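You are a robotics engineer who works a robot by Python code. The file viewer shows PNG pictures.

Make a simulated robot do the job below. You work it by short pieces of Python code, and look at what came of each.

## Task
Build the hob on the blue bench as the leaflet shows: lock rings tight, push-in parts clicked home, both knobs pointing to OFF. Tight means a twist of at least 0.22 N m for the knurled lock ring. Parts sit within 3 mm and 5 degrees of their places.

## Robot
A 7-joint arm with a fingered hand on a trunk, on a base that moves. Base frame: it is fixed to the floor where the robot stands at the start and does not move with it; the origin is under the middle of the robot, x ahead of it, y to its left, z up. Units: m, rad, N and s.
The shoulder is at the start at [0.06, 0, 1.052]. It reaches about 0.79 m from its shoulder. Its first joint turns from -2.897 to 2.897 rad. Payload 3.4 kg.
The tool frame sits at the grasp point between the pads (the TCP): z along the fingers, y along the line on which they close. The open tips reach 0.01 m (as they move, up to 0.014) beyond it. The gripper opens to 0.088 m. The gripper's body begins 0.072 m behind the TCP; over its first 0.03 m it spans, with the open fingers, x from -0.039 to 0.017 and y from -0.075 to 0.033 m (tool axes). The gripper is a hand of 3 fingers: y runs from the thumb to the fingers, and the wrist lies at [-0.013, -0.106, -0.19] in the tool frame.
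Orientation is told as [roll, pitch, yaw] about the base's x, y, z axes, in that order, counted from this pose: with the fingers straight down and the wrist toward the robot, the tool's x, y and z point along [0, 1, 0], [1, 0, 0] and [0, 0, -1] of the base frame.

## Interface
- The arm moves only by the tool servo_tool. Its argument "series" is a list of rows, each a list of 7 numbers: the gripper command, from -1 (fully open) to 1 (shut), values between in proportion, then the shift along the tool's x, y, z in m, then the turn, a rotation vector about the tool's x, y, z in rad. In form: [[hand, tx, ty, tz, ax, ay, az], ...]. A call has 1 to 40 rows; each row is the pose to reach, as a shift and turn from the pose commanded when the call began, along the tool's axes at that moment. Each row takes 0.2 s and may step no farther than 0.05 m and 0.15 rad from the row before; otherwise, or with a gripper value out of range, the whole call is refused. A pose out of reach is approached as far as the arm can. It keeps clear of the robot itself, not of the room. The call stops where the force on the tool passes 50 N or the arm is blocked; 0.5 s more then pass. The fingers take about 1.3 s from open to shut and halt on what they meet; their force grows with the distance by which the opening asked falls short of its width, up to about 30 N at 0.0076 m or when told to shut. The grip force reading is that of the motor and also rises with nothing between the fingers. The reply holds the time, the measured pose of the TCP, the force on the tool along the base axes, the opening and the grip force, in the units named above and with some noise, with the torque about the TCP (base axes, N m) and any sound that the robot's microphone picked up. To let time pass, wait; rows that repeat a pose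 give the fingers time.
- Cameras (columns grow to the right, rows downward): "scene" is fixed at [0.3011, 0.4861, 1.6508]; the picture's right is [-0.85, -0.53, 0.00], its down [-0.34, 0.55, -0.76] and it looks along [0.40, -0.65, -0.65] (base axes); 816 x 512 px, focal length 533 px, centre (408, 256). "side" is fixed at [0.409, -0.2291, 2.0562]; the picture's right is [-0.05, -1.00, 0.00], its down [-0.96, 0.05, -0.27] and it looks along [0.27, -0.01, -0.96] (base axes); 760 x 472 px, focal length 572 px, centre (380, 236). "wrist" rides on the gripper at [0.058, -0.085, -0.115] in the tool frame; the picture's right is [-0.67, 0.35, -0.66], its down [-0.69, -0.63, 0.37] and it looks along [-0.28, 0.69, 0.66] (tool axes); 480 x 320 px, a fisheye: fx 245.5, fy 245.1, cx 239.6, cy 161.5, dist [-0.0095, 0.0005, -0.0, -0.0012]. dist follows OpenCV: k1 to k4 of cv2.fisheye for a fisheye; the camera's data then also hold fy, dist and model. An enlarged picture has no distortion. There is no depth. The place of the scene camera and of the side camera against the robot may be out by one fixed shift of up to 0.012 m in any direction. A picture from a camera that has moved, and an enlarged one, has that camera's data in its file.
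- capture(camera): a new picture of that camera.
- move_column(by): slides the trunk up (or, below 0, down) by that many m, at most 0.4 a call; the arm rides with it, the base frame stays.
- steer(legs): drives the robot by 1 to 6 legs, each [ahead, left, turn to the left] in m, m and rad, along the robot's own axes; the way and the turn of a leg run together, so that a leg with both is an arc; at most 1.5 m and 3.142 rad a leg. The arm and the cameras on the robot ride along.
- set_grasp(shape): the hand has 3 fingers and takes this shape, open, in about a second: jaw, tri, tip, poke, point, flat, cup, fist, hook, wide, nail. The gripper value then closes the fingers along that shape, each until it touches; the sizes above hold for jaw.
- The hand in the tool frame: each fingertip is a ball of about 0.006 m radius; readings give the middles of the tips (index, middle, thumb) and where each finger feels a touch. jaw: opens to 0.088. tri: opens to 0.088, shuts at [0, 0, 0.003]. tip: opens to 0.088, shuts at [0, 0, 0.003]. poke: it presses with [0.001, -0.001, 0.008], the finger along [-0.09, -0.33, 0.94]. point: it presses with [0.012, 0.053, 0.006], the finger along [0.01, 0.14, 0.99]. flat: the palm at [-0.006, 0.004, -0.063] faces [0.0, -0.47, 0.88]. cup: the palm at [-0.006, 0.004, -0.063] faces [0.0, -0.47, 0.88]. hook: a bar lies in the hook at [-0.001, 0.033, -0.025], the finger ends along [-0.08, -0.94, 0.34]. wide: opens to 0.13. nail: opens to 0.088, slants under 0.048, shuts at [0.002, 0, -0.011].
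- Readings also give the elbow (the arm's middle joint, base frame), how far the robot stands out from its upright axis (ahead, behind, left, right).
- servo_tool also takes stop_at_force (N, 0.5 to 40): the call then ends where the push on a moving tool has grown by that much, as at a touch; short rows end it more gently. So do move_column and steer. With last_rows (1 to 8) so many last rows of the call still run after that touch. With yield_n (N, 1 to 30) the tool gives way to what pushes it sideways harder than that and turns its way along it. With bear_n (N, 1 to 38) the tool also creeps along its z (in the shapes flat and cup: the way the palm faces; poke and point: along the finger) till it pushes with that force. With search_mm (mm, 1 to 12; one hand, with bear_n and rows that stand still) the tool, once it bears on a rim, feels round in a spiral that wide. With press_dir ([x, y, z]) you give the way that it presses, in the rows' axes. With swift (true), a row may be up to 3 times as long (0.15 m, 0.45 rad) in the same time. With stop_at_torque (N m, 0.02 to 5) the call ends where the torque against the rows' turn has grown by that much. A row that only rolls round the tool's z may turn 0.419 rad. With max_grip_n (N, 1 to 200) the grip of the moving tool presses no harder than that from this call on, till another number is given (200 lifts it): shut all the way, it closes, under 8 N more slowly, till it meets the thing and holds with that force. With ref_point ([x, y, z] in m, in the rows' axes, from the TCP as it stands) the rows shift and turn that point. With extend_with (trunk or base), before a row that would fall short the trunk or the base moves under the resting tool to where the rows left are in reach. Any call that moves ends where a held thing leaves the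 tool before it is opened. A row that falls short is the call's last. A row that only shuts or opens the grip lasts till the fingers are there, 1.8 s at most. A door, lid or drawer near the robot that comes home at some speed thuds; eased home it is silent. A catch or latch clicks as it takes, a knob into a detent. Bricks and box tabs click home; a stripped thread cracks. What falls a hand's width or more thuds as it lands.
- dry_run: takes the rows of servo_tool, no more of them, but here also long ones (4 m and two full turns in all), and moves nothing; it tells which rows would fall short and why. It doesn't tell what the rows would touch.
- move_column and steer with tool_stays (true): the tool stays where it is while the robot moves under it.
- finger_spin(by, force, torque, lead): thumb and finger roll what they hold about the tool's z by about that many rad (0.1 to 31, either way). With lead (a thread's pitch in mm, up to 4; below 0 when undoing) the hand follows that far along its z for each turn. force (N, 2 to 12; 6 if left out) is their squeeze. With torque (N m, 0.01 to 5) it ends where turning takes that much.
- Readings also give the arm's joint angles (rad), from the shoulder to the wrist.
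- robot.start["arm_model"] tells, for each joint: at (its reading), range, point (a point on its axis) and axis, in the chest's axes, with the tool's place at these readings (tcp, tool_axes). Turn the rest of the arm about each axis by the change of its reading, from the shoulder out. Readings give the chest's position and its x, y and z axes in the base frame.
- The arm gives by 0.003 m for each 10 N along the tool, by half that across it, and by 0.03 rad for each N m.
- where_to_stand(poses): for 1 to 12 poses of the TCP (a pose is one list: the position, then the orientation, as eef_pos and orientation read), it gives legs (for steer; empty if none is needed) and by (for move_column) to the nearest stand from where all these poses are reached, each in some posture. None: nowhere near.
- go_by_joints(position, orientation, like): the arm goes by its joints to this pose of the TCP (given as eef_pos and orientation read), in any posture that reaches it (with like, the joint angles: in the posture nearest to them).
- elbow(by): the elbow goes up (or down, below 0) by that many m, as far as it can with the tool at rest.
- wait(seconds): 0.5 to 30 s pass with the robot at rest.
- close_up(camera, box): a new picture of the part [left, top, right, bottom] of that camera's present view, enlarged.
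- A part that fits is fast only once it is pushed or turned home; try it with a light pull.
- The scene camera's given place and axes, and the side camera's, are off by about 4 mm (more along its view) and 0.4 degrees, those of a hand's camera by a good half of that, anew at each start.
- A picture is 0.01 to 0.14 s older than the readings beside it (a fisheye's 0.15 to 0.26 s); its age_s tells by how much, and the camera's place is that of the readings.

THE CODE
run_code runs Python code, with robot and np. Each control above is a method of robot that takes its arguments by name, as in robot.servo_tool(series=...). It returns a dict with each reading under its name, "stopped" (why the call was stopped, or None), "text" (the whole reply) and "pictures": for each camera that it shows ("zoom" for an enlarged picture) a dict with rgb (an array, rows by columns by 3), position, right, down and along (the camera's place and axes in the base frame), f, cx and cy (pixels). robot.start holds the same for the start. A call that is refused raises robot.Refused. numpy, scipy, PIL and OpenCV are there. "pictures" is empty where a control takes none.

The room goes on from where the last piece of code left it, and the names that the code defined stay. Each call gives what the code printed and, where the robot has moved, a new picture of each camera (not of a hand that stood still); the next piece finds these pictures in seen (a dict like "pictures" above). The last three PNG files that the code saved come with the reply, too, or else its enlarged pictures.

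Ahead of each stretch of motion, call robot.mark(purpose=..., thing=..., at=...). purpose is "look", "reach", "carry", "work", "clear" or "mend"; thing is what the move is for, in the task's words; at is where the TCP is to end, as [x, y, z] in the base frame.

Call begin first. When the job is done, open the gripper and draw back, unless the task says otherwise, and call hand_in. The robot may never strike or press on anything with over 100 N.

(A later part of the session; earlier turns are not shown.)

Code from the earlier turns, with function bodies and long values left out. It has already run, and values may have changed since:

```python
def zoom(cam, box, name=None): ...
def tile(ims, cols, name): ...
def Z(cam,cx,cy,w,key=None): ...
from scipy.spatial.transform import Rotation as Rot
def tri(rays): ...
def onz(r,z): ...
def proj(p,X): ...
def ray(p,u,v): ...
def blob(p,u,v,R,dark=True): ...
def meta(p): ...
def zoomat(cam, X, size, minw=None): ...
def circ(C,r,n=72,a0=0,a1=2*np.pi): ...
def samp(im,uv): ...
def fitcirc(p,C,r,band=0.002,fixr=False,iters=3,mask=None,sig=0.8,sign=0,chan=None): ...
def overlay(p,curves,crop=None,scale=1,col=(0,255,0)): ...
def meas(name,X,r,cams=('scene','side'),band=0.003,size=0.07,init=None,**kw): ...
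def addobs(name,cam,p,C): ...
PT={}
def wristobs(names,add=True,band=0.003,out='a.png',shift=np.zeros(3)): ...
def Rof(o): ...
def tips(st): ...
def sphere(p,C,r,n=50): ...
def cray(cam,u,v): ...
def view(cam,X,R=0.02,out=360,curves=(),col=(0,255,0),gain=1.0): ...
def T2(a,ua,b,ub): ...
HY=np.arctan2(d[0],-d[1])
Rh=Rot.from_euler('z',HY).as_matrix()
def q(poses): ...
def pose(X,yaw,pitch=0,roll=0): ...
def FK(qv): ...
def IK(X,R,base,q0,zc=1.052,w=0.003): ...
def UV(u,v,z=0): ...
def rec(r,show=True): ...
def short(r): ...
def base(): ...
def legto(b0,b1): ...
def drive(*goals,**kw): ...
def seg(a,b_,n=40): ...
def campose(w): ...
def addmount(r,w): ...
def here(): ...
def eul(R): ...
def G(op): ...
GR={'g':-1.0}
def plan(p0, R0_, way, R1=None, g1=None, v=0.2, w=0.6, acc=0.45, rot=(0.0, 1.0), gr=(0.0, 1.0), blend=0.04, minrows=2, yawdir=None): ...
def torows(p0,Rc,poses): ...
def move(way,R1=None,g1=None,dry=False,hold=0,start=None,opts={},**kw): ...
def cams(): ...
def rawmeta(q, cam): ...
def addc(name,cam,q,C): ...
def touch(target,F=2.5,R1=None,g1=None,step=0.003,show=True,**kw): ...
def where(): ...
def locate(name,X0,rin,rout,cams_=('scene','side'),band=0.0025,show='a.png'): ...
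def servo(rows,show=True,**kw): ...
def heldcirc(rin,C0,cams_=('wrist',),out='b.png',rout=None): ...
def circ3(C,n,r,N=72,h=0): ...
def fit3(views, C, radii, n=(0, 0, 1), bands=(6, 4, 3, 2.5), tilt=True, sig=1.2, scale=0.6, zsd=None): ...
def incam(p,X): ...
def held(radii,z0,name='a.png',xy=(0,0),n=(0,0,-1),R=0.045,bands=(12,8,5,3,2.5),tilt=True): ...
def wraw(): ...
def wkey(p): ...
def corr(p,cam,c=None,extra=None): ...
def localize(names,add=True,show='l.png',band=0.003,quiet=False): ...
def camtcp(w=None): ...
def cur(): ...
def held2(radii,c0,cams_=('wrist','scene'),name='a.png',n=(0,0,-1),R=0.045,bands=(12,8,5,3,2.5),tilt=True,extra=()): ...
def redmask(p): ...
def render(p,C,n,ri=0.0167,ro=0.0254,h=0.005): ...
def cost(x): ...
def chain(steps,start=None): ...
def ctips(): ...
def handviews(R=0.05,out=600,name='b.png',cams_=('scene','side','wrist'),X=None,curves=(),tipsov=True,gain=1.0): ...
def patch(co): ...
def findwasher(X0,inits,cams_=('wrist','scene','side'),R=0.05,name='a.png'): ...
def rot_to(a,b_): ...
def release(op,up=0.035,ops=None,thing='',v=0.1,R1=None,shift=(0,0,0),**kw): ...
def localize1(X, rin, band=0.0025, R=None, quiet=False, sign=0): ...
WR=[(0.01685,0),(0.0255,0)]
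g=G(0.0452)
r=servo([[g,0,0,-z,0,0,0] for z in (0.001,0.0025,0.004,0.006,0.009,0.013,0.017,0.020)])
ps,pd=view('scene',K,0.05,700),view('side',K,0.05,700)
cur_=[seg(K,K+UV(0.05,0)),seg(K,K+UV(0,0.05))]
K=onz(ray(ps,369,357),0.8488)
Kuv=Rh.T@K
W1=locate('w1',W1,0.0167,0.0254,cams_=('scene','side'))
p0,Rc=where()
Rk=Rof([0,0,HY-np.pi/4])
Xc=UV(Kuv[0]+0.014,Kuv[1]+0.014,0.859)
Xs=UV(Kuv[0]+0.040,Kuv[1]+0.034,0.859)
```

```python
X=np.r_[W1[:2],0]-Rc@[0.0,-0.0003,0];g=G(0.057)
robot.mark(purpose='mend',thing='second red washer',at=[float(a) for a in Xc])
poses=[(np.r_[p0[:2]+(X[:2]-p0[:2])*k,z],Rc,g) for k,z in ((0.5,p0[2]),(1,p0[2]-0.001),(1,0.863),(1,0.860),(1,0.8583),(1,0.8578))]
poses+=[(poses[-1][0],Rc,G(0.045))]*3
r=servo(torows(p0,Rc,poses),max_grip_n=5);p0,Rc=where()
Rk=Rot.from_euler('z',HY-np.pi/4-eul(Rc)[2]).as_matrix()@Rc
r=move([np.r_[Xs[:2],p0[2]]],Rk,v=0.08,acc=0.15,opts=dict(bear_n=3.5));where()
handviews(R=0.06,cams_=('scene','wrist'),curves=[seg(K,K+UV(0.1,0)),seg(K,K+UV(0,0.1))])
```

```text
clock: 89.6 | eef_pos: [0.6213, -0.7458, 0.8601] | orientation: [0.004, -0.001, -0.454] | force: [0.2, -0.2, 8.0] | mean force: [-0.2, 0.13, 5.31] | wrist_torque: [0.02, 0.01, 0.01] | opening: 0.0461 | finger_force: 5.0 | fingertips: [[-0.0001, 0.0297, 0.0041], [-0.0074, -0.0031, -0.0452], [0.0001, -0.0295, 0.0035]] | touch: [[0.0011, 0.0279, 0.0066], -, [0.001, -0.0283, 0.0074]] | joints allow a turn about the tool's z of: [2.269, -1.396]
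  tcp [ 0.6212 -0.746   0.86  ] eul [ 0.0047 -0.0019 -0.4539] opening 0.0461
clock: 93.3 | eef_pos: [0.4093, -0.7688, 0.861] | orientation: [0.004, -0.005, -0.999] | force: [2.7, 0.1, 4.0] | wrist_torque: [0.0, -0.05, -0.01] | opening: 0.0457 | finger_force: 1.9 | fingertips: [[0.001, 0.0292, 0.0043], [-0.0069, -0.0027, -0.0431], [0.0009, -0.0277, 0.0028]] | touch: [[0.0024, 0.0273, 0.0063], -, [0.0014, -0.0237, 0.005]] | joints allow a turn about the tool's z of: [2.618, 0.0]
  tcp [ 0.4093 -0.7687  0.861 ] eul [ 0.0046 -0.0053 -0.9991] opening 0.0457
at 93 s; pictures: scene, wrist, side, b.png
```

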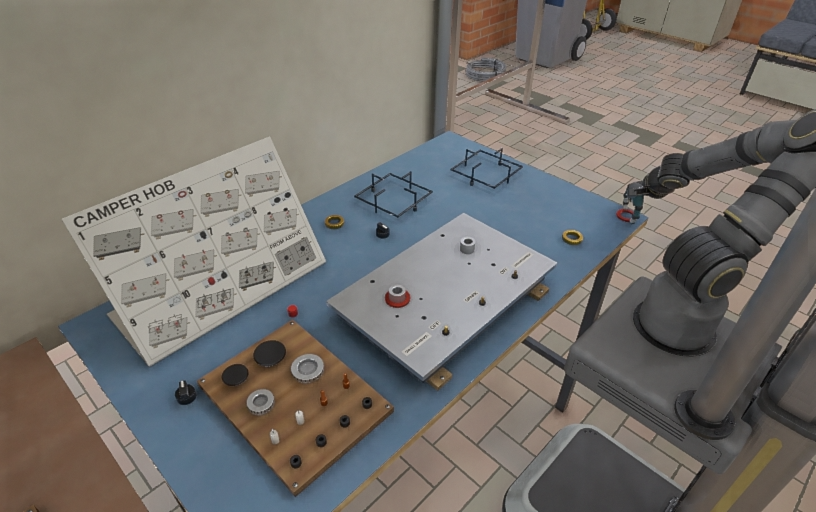

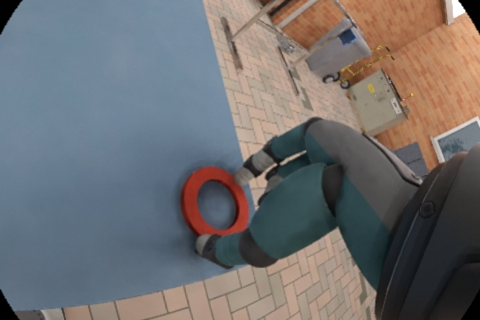

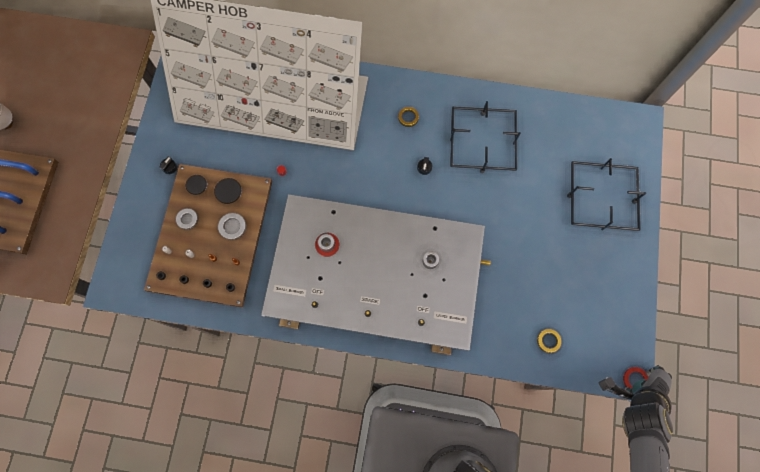

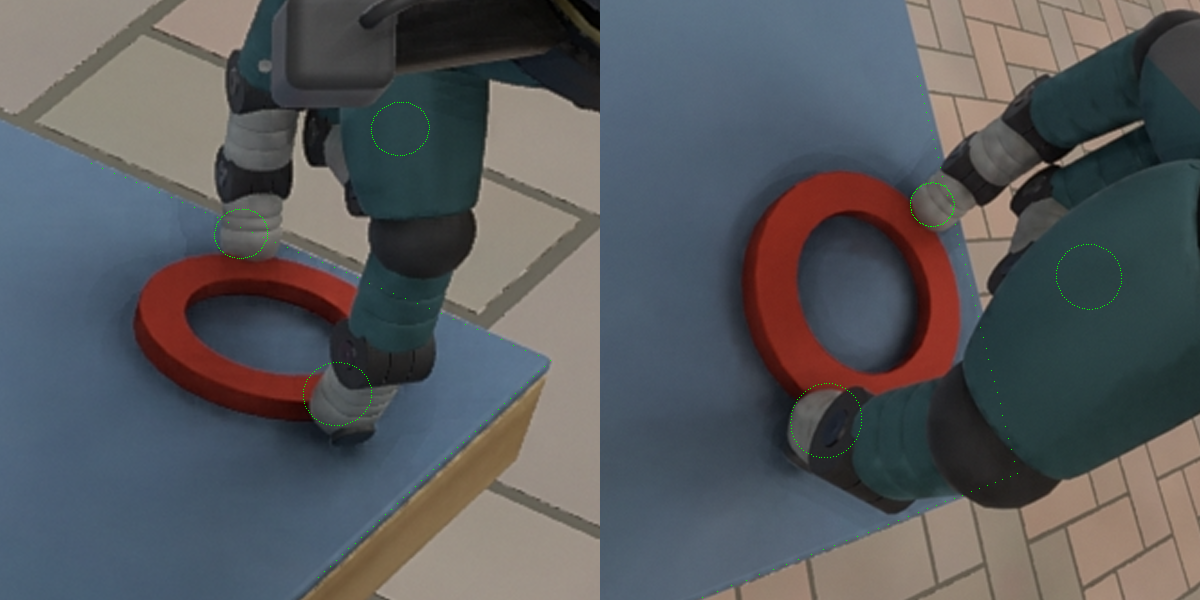

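```python
p0,Rc=cur()
W1=locate('w1',np.r_[(p0+Rc@[0.003,0,0])[:2],0.8543],0.0167,0.0254,cams_=('scene','side'),band=0.004)
localize1(W1,0.0169);p0,Rc=where();print('washer in tool',Rc.T@(W1-p0)*1e3,'uv from corner',(Rh.T@(W1-K))[:2]*1e3,(Rh.T@(p0-K))[:2]*1e3)
```

```text
w1 scene [ 0.4127 -0.7669  0.8543] 0.15
w1 side [ 0.4125 -0.7672  0.8543] 0.08
localized on one circle: r 17.05 e 0.05 corr [ 0.03  1.07 -0.06 -0.73  0.18 -0.81]
  tcp [ 0.4083 -0.7683  0.8607] eul [ 0.0042 -0.005  -0.9991] opening 0.0457
washer in tool [4.2558 1.3148 6.3896] uv from corner [42.9598 36.3967] [38.9806 34.3176]
at 93 s; pictures: a.png
```

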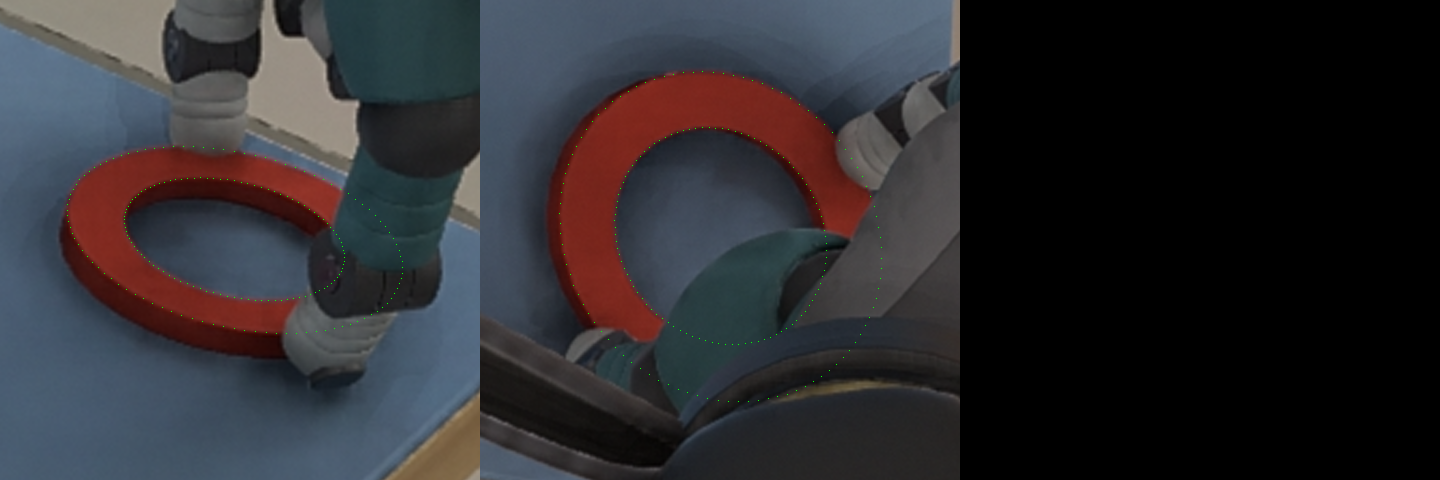

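```python
d=UV(0.0145-0.04296,0.0145-0.0364)
r=move([p0+d],None,v=0.04,acc=0.1);p0,Rc=where()
W1=locate('w1',np.r_[(p0+Rc@[0.004,0.001,0])[:2],0.8543],0.0167,0.0254,cams_=('scene','side'),band=0.004)
localize1(W1,0.0169);p0,Rc=where();print('washer in tool',Rc.T@(W1-p0)*1e3,'uv from corner',(Rh.T@(W1-K))[:2]*1e3,(Rh.T@(p0-K))[:2]*1e3)
handviews(R=0.05,cams_=('scene','wrist'),curves=[seg(K,K+UV(0.1,0)),seg(K,K+UV(0,0.1))])
```

```text
clock: 95.1 | eef_pos: [0.3759, -0.7836, 0.8594] | orientation: [0.004, -0.003, -0.999] | force: [1.3, 1.4, 3.1] | wrist_torque: [0.02, -0.03, -0.01] | opening: 0.0456 | finger_force: 3.6 | fingertips: [[-0.0003, 0.0289, 0.0033], [-0.0074, -0.0032, -0.0441], [0.0011, -0.0291, 0.003]] | touch: [[0.0015, 0.0254, 0.0048], -, [0.0004, -0.0234, 0.0042]] | joints allow a turn about the tool's z of: [2.793, 0.0]
  tcp [ 0.3761 -0.7839  0.8598] eul [ 0.0037 -0.004  -0.9988] opening 0.0456
w1 scene [ 0.3798 -0.7819  0.8543] 0.12
w1 side [ 0.3796 -0.7823  0.8543] 0.09
localized on one circle: r 17.0 e 0.05 corr [ 0.18  1.29 -0.06 -1.31 -1.09  0.03]
  tcp [ 0.3751 -0.784   0.8599] eul [ 0.0037 -0.0034 -0.999 ] opening 0.0456
washer in tool [4.8761 0.9075 5.5814] uv from corner [14.     14.6995] [ 9.8846 11.8884]
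at 95 s; pictures: scene, wrist, side, a.png, b.png
```

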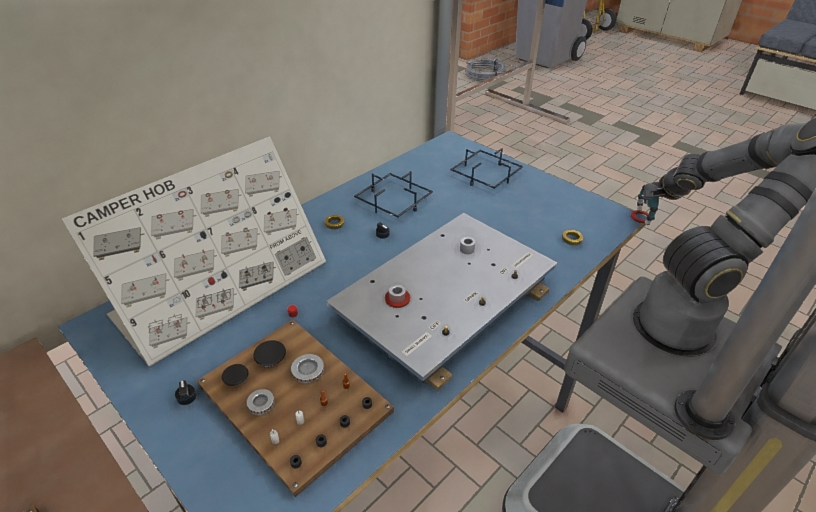

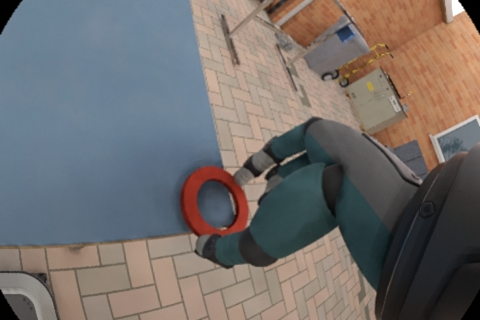

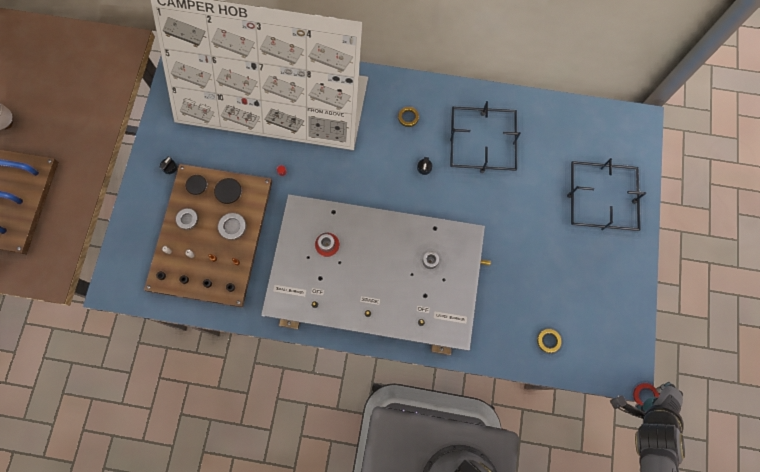

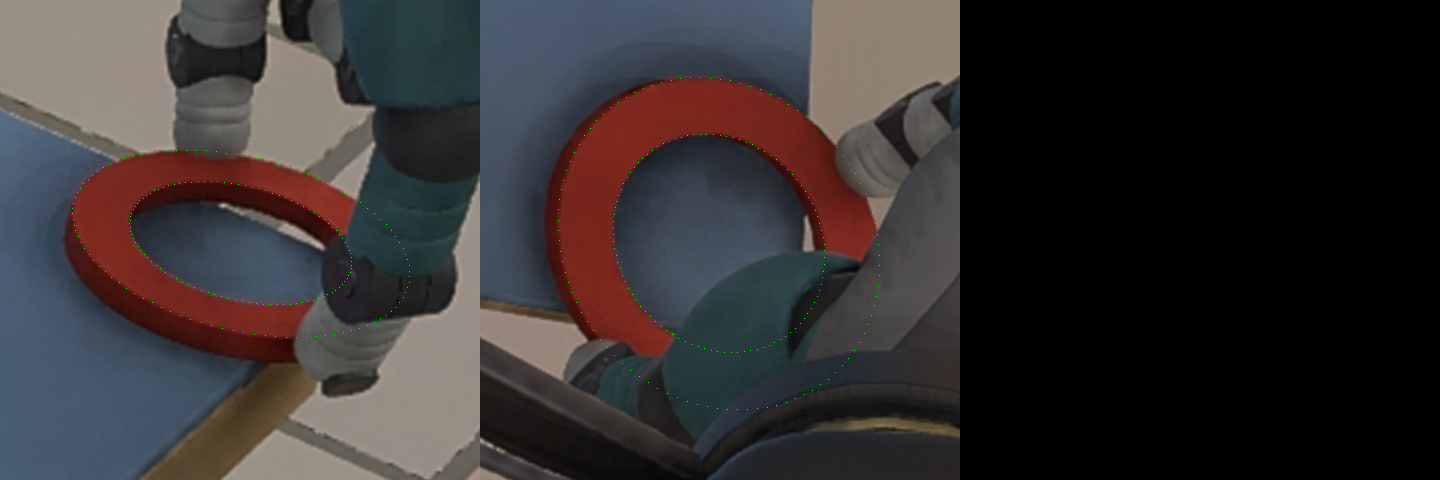

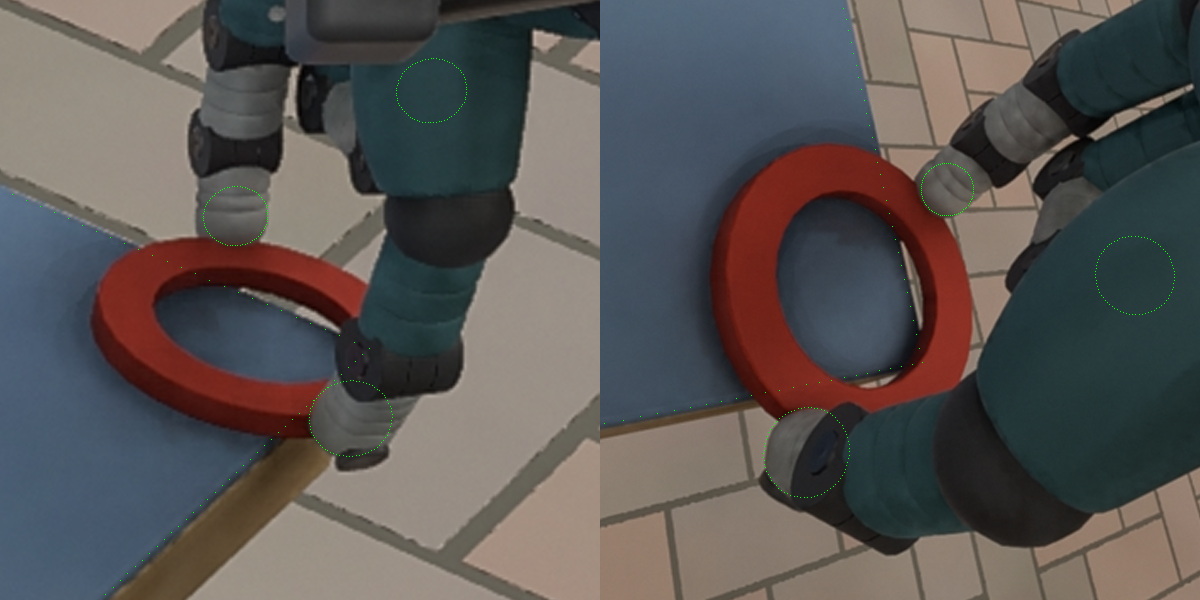

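```python
g=G(0.055)
r=servo([[g,0,0,0,0,0,0],[g,0.002,0.0006,0.0012,0,0,0],[g,0.0042,0.0013,0.0031,0,0,0],[g,0.0042,0.0013,0.0031,0,0,0]])
W1=locate('w1',W1,0.0167,0.0254,cams_=('scene','side'))
localize1(W1,0.0169);p0,Rc=where();print('washer in tool',Rc.T@(W1-p0)*1e3,'uv from corner',(Rh.T@(W1-K))[:2]*1e3,(Rh.T@(p0-K))[:2]*1e3)
handviews(R=0.05,cams_=('scene','wrist'),curves=[circ(W1-[0,0,0.0025],0.0254,200)])
```

```text
clock: 97.1 | eef_pos: [0.3795, -0.7829, 0.8566] | orientation: [0.004, -0.003, -1.0] | force: [0.0, 0.3, 0.6] | wrist_torque: [-0.01, -0.02, 0.02] | opening: 0.0579 | finger_force: 0.0 | fingertips: [[0.0009, 0.0341, 0.0036], [-0.0078, -0.0031, -0.0398], [0.0001, -0.0336, 0.0028]] | joints allow a turn about the tool's z of: [2.793, 0.0]
w1 scene [ 0.3795 -0.782   0.8543] 0.14
w1 side [ 0.3793 -0.7825  0.8543] 0.08
localized on one circle: r 16.89 e 0.05 corr [ 1.3   1.05 -0.05 -0.26 -0.65  0.83]
  tcp [ 0.3783 -0.7829  0.8567] eul [ 0.0033 -0.0032 -1.    ] opening 0.0579
washer in tool [1.2402 0.0456 2.3924] uv from corner [13.7219 14.4937] [12.8017 13.6488]
at 97 s; pictures: scene, wrist, side, a.png, b.png
```

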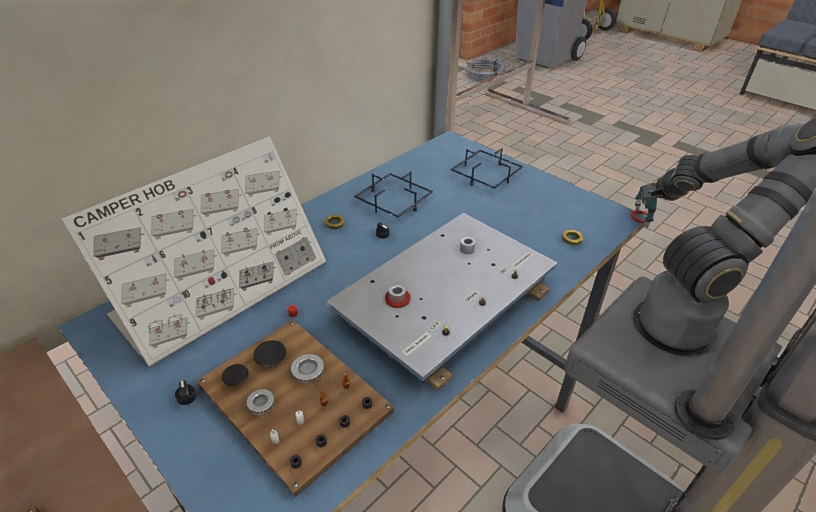

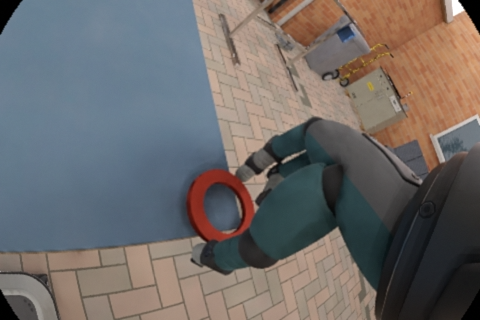

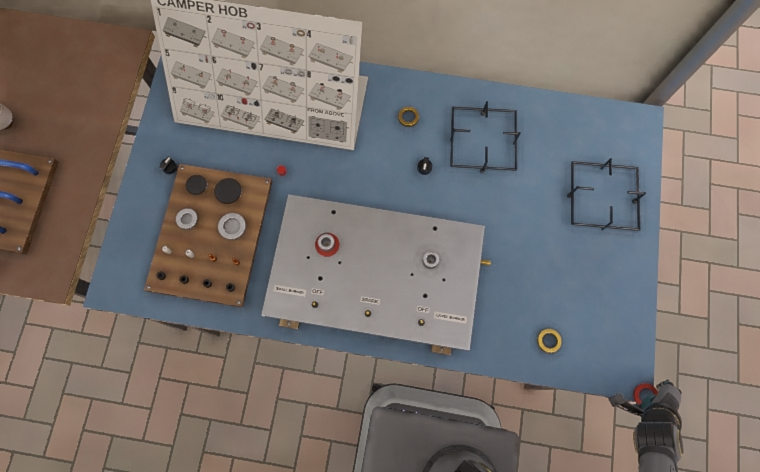

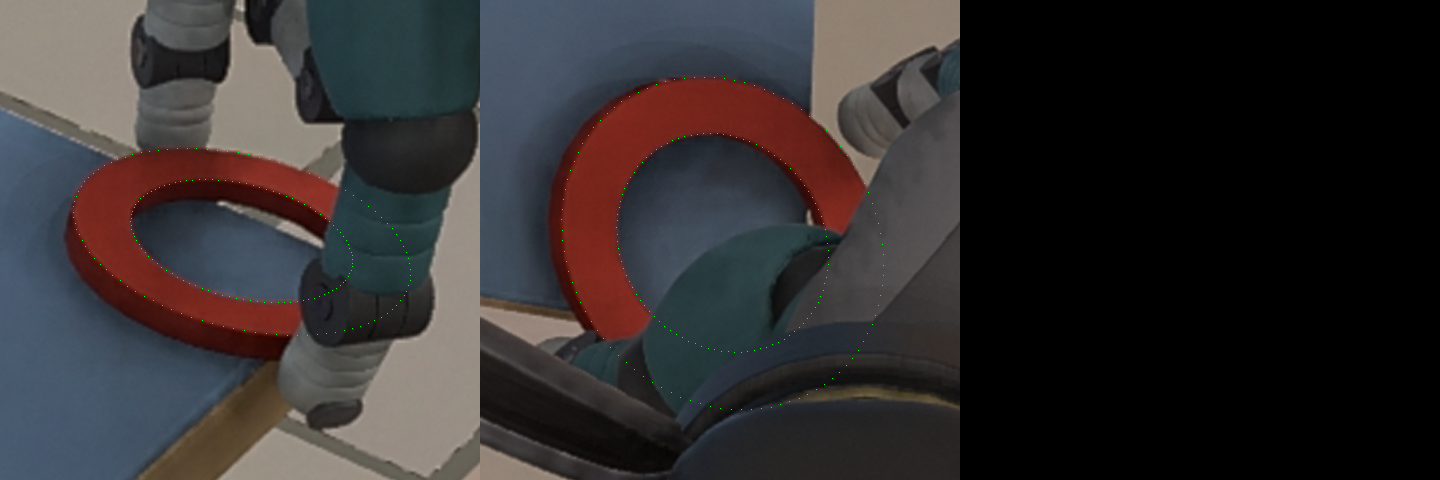

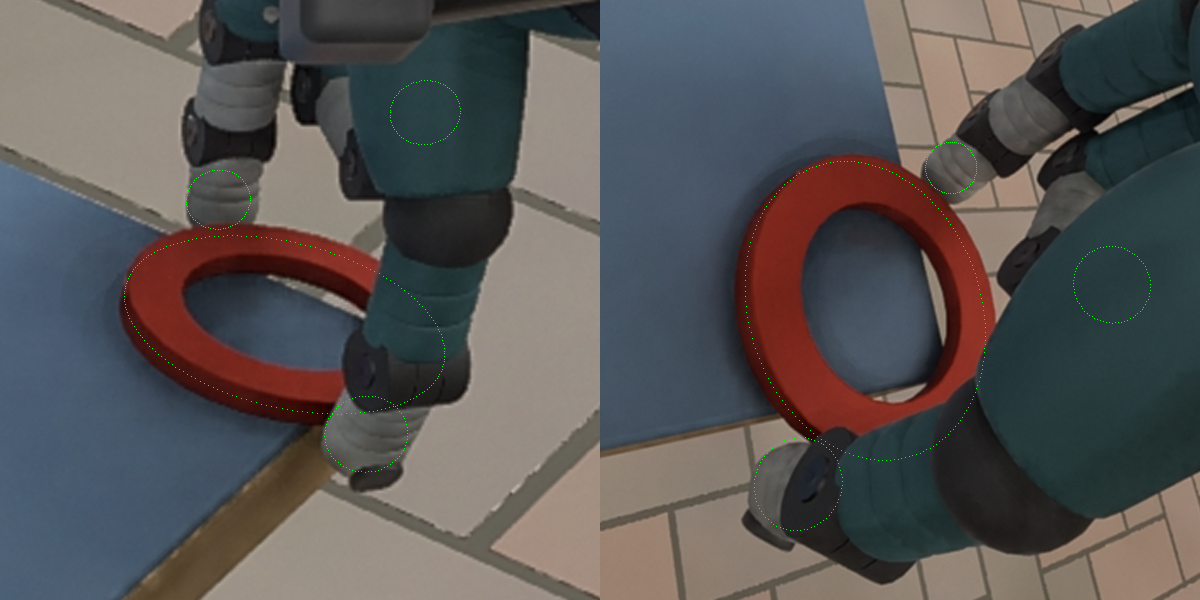

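```python
g=G(0.0440)
r=servo([[G(0.055),0.0004,0,0.0015,0,0,0],[G(0.050),0.0004,0,0.0015,0,0,0],[g,0.0004,0,0.0015,0,0,0],[g,0.0004,0,0.0015,0,0,0]],max_grip_n=5)
robot.mark(purpose='carry',thing='second red washer onto the right burner neck',at=[float(PT['nR'][0]),float(PT['nR'][1]),0.922])
if 'touch' in r and r['finger_force']>2:
    p0,Rc=cur();r=move([p0+[0,0,0.008],p0+UV(0.02,0.025,0.02)],v=0.06,acc=0.15,blend=0.006);where()
    if 'touch' in r: C,n,hc=held2(WR,[0.001,0,0.001],cams_=('wrist',))
```

```text
clock: 99.0 | eef_pos: [0.3807, -0.7831, 0.8539] | orientation: [0.004, -0.003, -1.0] | force: [0.2, 0.4, 0.6] | mean force: [0.13, -0.19, 0.25] | wrist_torque: [0.02, 0.03, 0.0] | opening: 0.0447 | finger_force: 2.1 | fingertips: [[0.0001, 0.0281, 0.0035], [-0.0067, -0.0036, -0.0464], [-0.0005, -0.0312, 0.0036]] | touch: [[-0.0001, 0.0232, 0.0041], -, [-0.0003, -0.0258, 0.0035]] | joints allow a turn about the tool's z of: [2.793, 0.0]
clock: 100.9 | eef_pos: [0.4061, -0.7628, 0.8726] | orientation: [0.003, -0.003, -0.999] | force: [-0.2, -1.2, -0.7] | wrist_torque: [0.0, 0.01, -0.02] | opening: 0.0441 | finger_force: 2.3 | fingertips: [[-0.0004, 0.0271, 0.0031], [-0.0067, -0.0036, -0.0464], [0.0005, -0.0303, 0.0016]] | touch: [[-0.0006, 0.0227, 0.0025], -, [-0.0003, -0.0263, 0.0021]] | joints allow a turn about the tool's z of: [2.618, 0.0]
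  tcp [ 0.4057 -0.7627  0.8735] eul [ 0.0024 -0.0034 -0.9995] opening 0.0441
held: world [ 0.4048 -0.7623  0.8742] tilt deg [-1.42 -0.77] | in tool [-0.17 -0.37  0.61] q 0.75
at 101 s; pictures: scene, wrist, side, a.png
```

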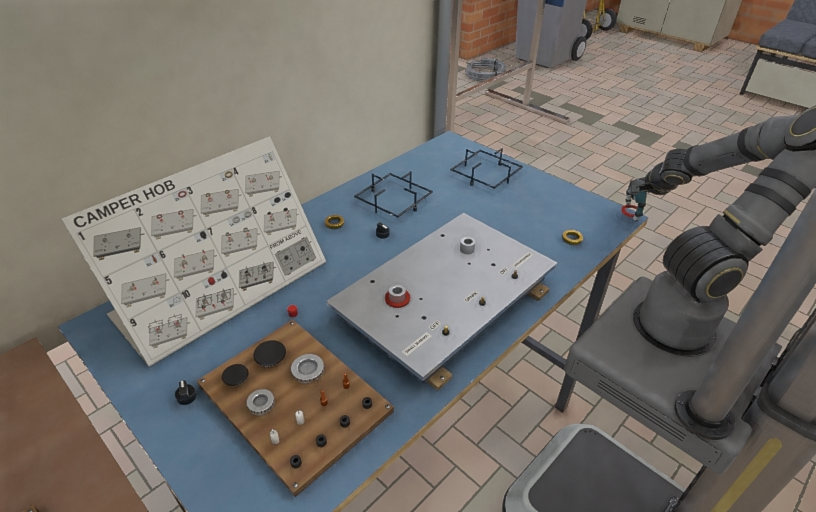

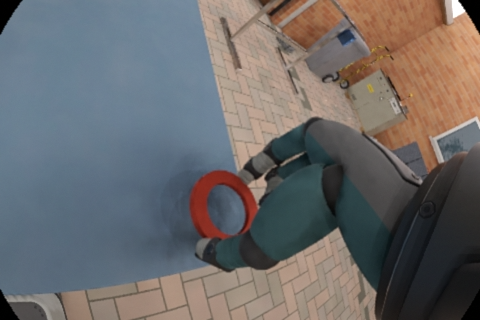

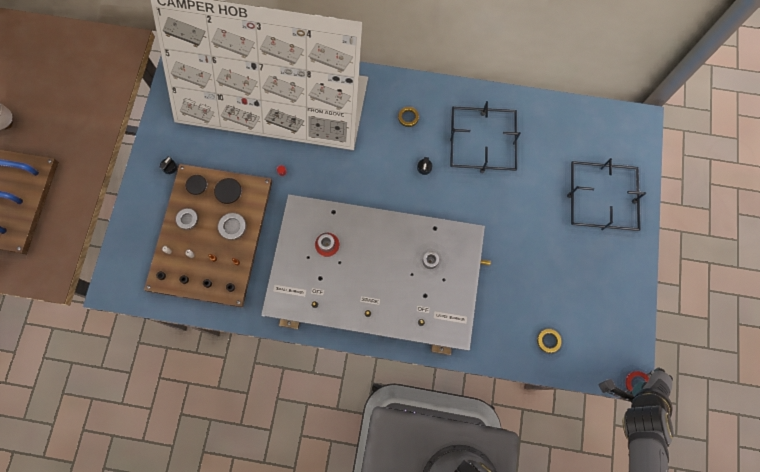

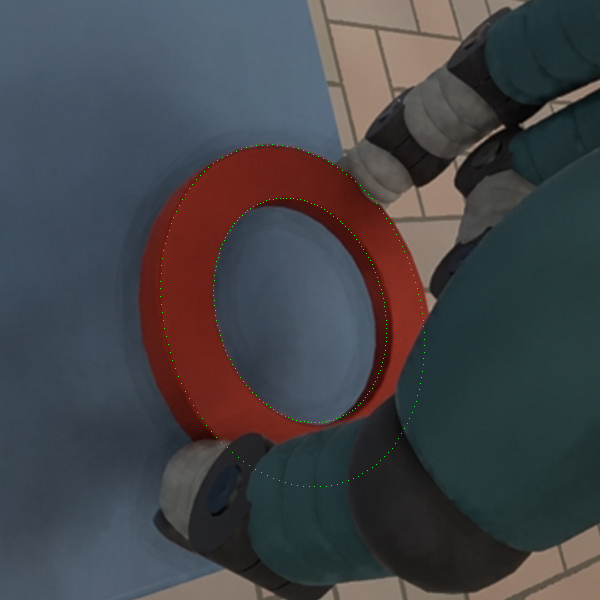

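```python
def level(Rc,n,yaw):
    R1=rot_to(n,np.array([0,0,1.])).as_matrix()@Rc
    return Rot.from_euler('z',yaw-eul(R1)[2]).as_matrix()@R1
p0,Rc=cur();R1=Rof([0,0,HY+np.radians(5)])
tgt=PT['nR']+[0,0,0.013]-R1@hc
move([UV(0.62,-0.52,0.965),tgt+[0,0,0.022],tgt],R1,v=0.16,acc=0.25,blend=[0.08,(0.06,0.018)],rot=(0.03,0.85),opts=dict(show='full'));where()
localize(['eR','pR','gFR','gBR','nL','pL','gFL','gBL'],show='l.png');where()
C,n,hc=held2(WR,hc,extra=[circ(PT['nR'],0.0159,150)]);print((C-PT['nR'])*1e3)
```

```text
clock: 105.5
eef_pos: [0.6692, -0.3561, 0.9484]
orientation: [-0.001, 0.004, -0.128]
force: [-0.4, -0.4, -0.7]
wrist_torque: [-0.01, 0.03, -0.03]
opening: 0.0446
finger_force: 2.3
shape: tip
fingertips: [[0.0002, 0.0278, 0.0048], [-0.0065, -0.0028, -0.0447], [0.0001, -0.031, 0.0022]]
touch: [[0.0002, 0.0242, 0.004], -, [-0.0005, -0.0253, 0.0025]]
joint angles: [-2.347, -0.283, -1.955, 2.131, -1.04, 0.442, 1.059]
elbow: [0.3078, -0.4392, 1.2991]
joints allow a turn about the tool's z of: [1.571, -2.793]
trunk travel left (down, up): [-0.525, 0.065]
robot x, y, heading: [0.1805, -0.3691, -0.222]
stands out: [0.519, 0.261, 0.268, 0.262]
chest position: [0.1783, -0.3695, 1.0517]
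chest axes: [[0.9746, -0.2239, 0.0003], [0.2239, 0.9746, -0.0006], [-0.0002, 0.0007, 1.0]]
  tcp [ 0.6691 -0.3567  0.9484] eul [-0.0012  0.0037 -0.1291] opening 0.0446
localized with ['eR', 'pR', 'gFR', 'gBR', 'pL'] corr [-0.29 -0.08  0.72  1.   -1.17 -1.27] res mm [0.01 0.02 0.04 0.03 0.  ]
  tcp [ 0.6695 -0.3575  0.9476] eul [-0.0013  0.0038 -0.1283] opening 0.0446
held: world [ 0.6682 -0.3565  0.9484] tilt deg [1.14 0.27] | in tool [ 0.79 -1.43 -0.79] q 0.58
[-0.3609  1.1073 14.8051]
at 106 s; pictures: scene, wrist, side, l.png, a.png
```

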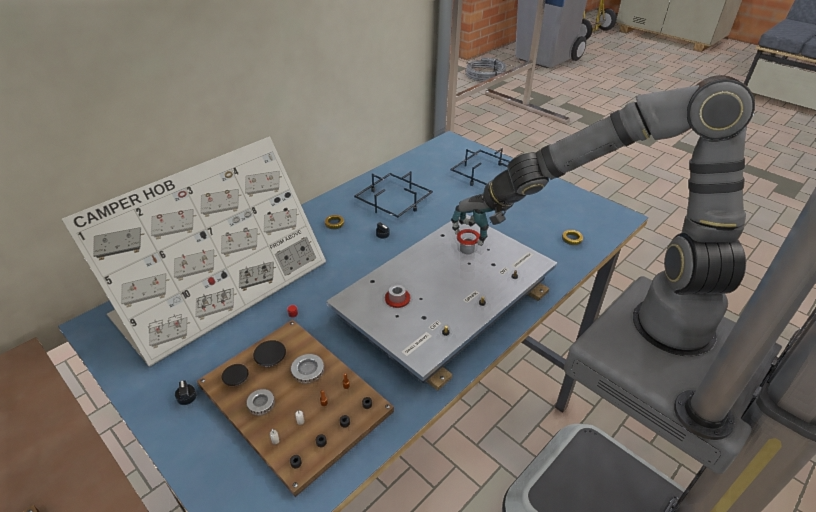

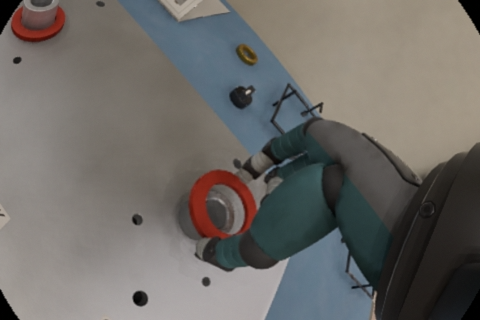

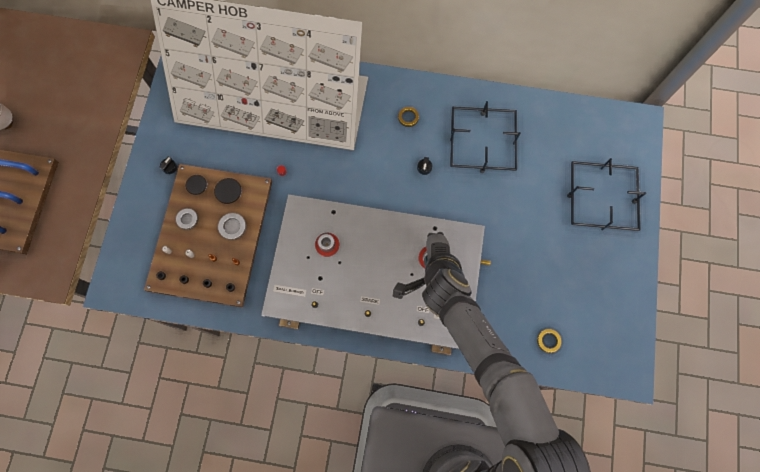

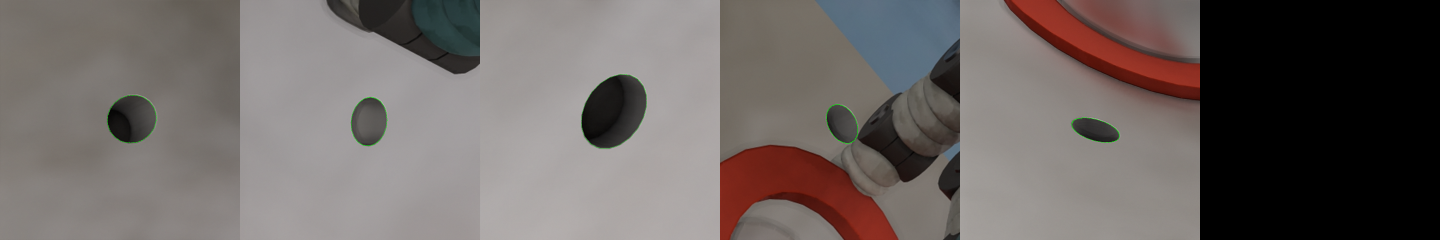

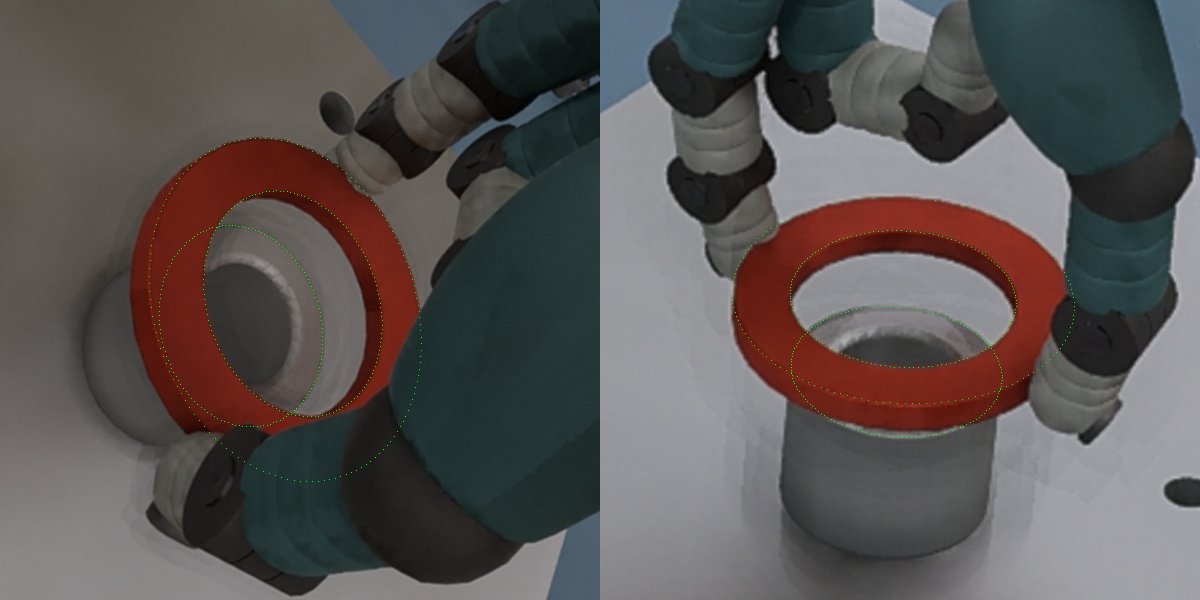

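```python
p0,Rc=cur();d=np.r_[(PT['nR']-C)[:2],0]
poses=[(p0+d*k-[0,0,z],Rc,GR['g']) for k,z in ((0.7,0.002),(1,0.005),(1,0.008),(1,0.0105),(1,0.013),(1,0.016),(1,0.0195),(1,0.023),(1,0.0255))]
r=servo(torows(p0,Rc,poses),stop_at_force=2.5)
localize(['eR','pR','gFR','gBR','pL'],show=None);where()
C,n,hc=held2(WR,hc,extra=[circ(PT['nR'],0.0159,150)]);print((C-PT['nR'])*1e3)
```

```text
clock: 108.0 | eef_pos: [0.6711, -0.3585, 0.9224] | orientation: [0.002, 0.005, -0.131] | force: [0.3, 0.3, 0.2] | wrist_torque: [0.05, -0.05, -0.03] | opening: 0.0446 | finger_force: 3.2 | fingertips: [[-0.0008, 0.0272, 0.0028], [-0.0065, -0.0028, -0.0447], [0.0002, -0.0312, 0.0028]] | touch: [[-0.0002, 0.0228, 0.0024], -, [-0.0012, -0.026, 0.0036]] | joints allow a turn about the tool's z of: [1.571, -2.793]
localized with ['eR', 'pR', 'gFR', 'gBR'] corr [ 0.46  0.8   0.21 -0.58 -0.16 -0.35] res mm [0.01 0.01 0.02 0.01]
  tcp [ 0.6701 -0.3583  0.9219] eul [-0.0011  0.0038 -0.1287] opening 0.0446
held: world [ 0.6685 -0.3572  0.9235] tilt deg [1.09 3.14] | in tool [ 0.92 -1.81 -1.58] q 0.58
[ -0.0861   0.478  -10.0729]
at 108 s; pictures: scene, wrist, side, a.png
```

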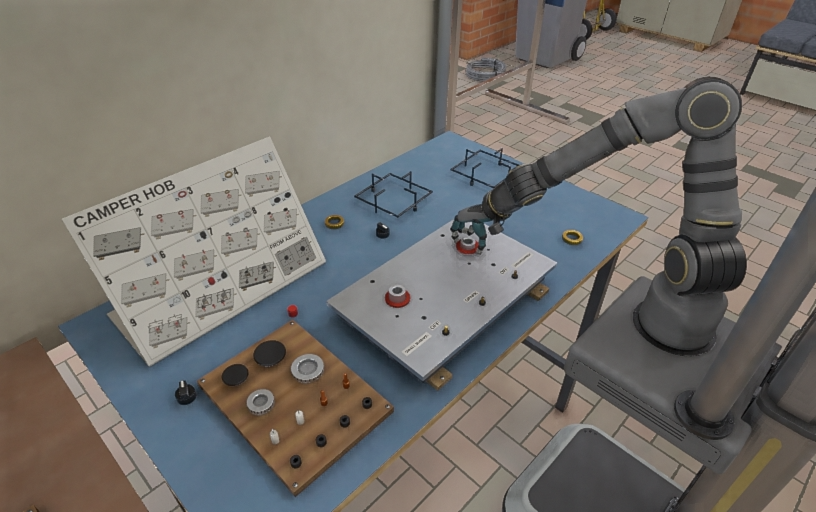

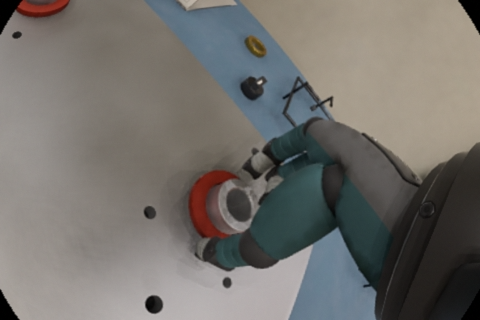

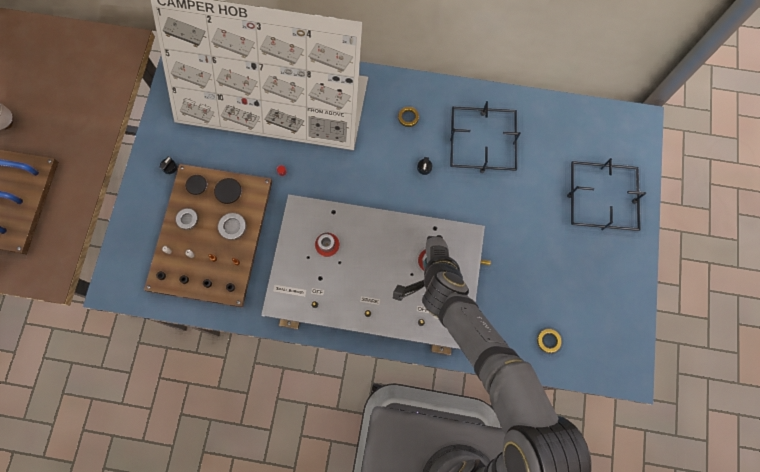

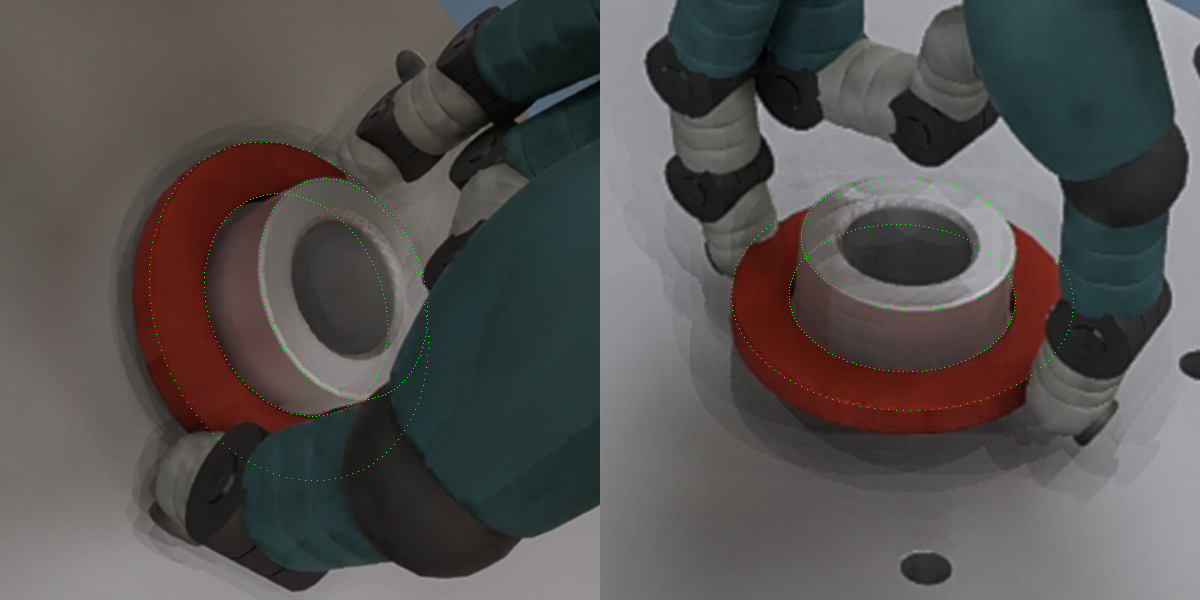

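```python
release(0.060,0.035,thing='red washer on the right neck')
Rr=Rof([0,0,HY-np.radians(10)]);Xr=np.r_[PT['r1'][:2],0.8605]
robot.mark(purpose='reach',thing='near lock ring',at=[float(a) for a in Xr])
p0,Rc=cur()
move([p0+[0,0,0.015],np.r_[Xr[:2],0.965],Xr+[0,0,0.016]],Rr,None,rot=(0.0,0.7),blend=[(0.015,0.06),(0.09,0.06)],v=0.2,opts=dict(show='full'));where()
R1c=locate('r1',PT['r1'],0.0164,0.0235,cams_=('scene','side'))
tile([view(c,PT['nR']-[0,0,0.015],0.04,400,curves=[circ(PT['nR']-[0,0,0.019],0.0254,200)])['ov'] for c in ('scene','side')],2,'b.png')
localize1(R1c,0.0164);p0,Rc=where();print('ring in tool',Rc.T@(R1c-p0)*1e3)
```

```text
clock: 110.3 | eef_pos: [0.6689, -0.3577, 0.9573] | orientation: [-0.002, 0.005, -0.127] | force: [-0.4, 0.2, -0.5] | wrist_torque: [-0.03, 0.0, 0.0] | opening: 0.0613 | finger_force: 0.1 | fingertips: [[-0.0006, 0.0366, 0.0026], [-0.0073, -0.0031, -0.0394], [-0.0004, -0.0381, 0.0026]] | joints allow a turn about the tool's z of: [1.571, -2.793]
clock: 113.3
eef_pos: [0.5016, -0.5979, 0.8754]
orientation: [0.009, -0.001, -0.389]
force: [0.0, -0.3, 0.1]
wrist_torque: [-0.01, 0.0, 0.0]
opening: 0.0617
finger_force: 0.1
shape: tip
fingertips: [[-0.0006, 0.0366, 0.0026], [-0.0073, -0.0031, -0.0394], [-0.0004, -0.0381, 0.0026]]
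joint angles: [-1.066, -0.585, -1.649, 2.512, -1.637, 0.223, 0.965]
elbow: [0.163, -0.5158, 1.2695]
joints allow a turn about the tool's z of: [0.0, 0.0]
trunk travel left (down, up): [-0.525, 0.065]
robot x, y, heading: [0.1805, -0.3691, -0.222]
stands out: [0.414, 0.261, 0.268, 0.262]
chest position: [0.1778, -0.3699, 1.0513]
chest axes: [[0.9746, -0.2239, 0.0007], [0.2239, 0.9746, -0.0001], [-0.0007, 0.0003, 1.0]]
  tcp [ 0.5012 -0.5976  0.8755] eul [ 0.0086 -0.0014 -0.3902] opening 0.0617
r1 scene [ 0.5002 -0.5981  0.8604] 0.07
r1 side [ 0.5003 -0.598   0.8604] 0.1
localized on one circle: r 16.54 e 0.03 corr [ 0.97  0.99  0.48  0.77 -1.21 -1.05]
  tcp [ 0.5001 -0.5984  0.8756] eul [ 0.0086 -0.0012 -0.3898] opening 0.0617
ring in tool [ 0.2381  0.0056 15.2672]
at 113 s; pictures: scene, wrist, side, a.png, b.png
```

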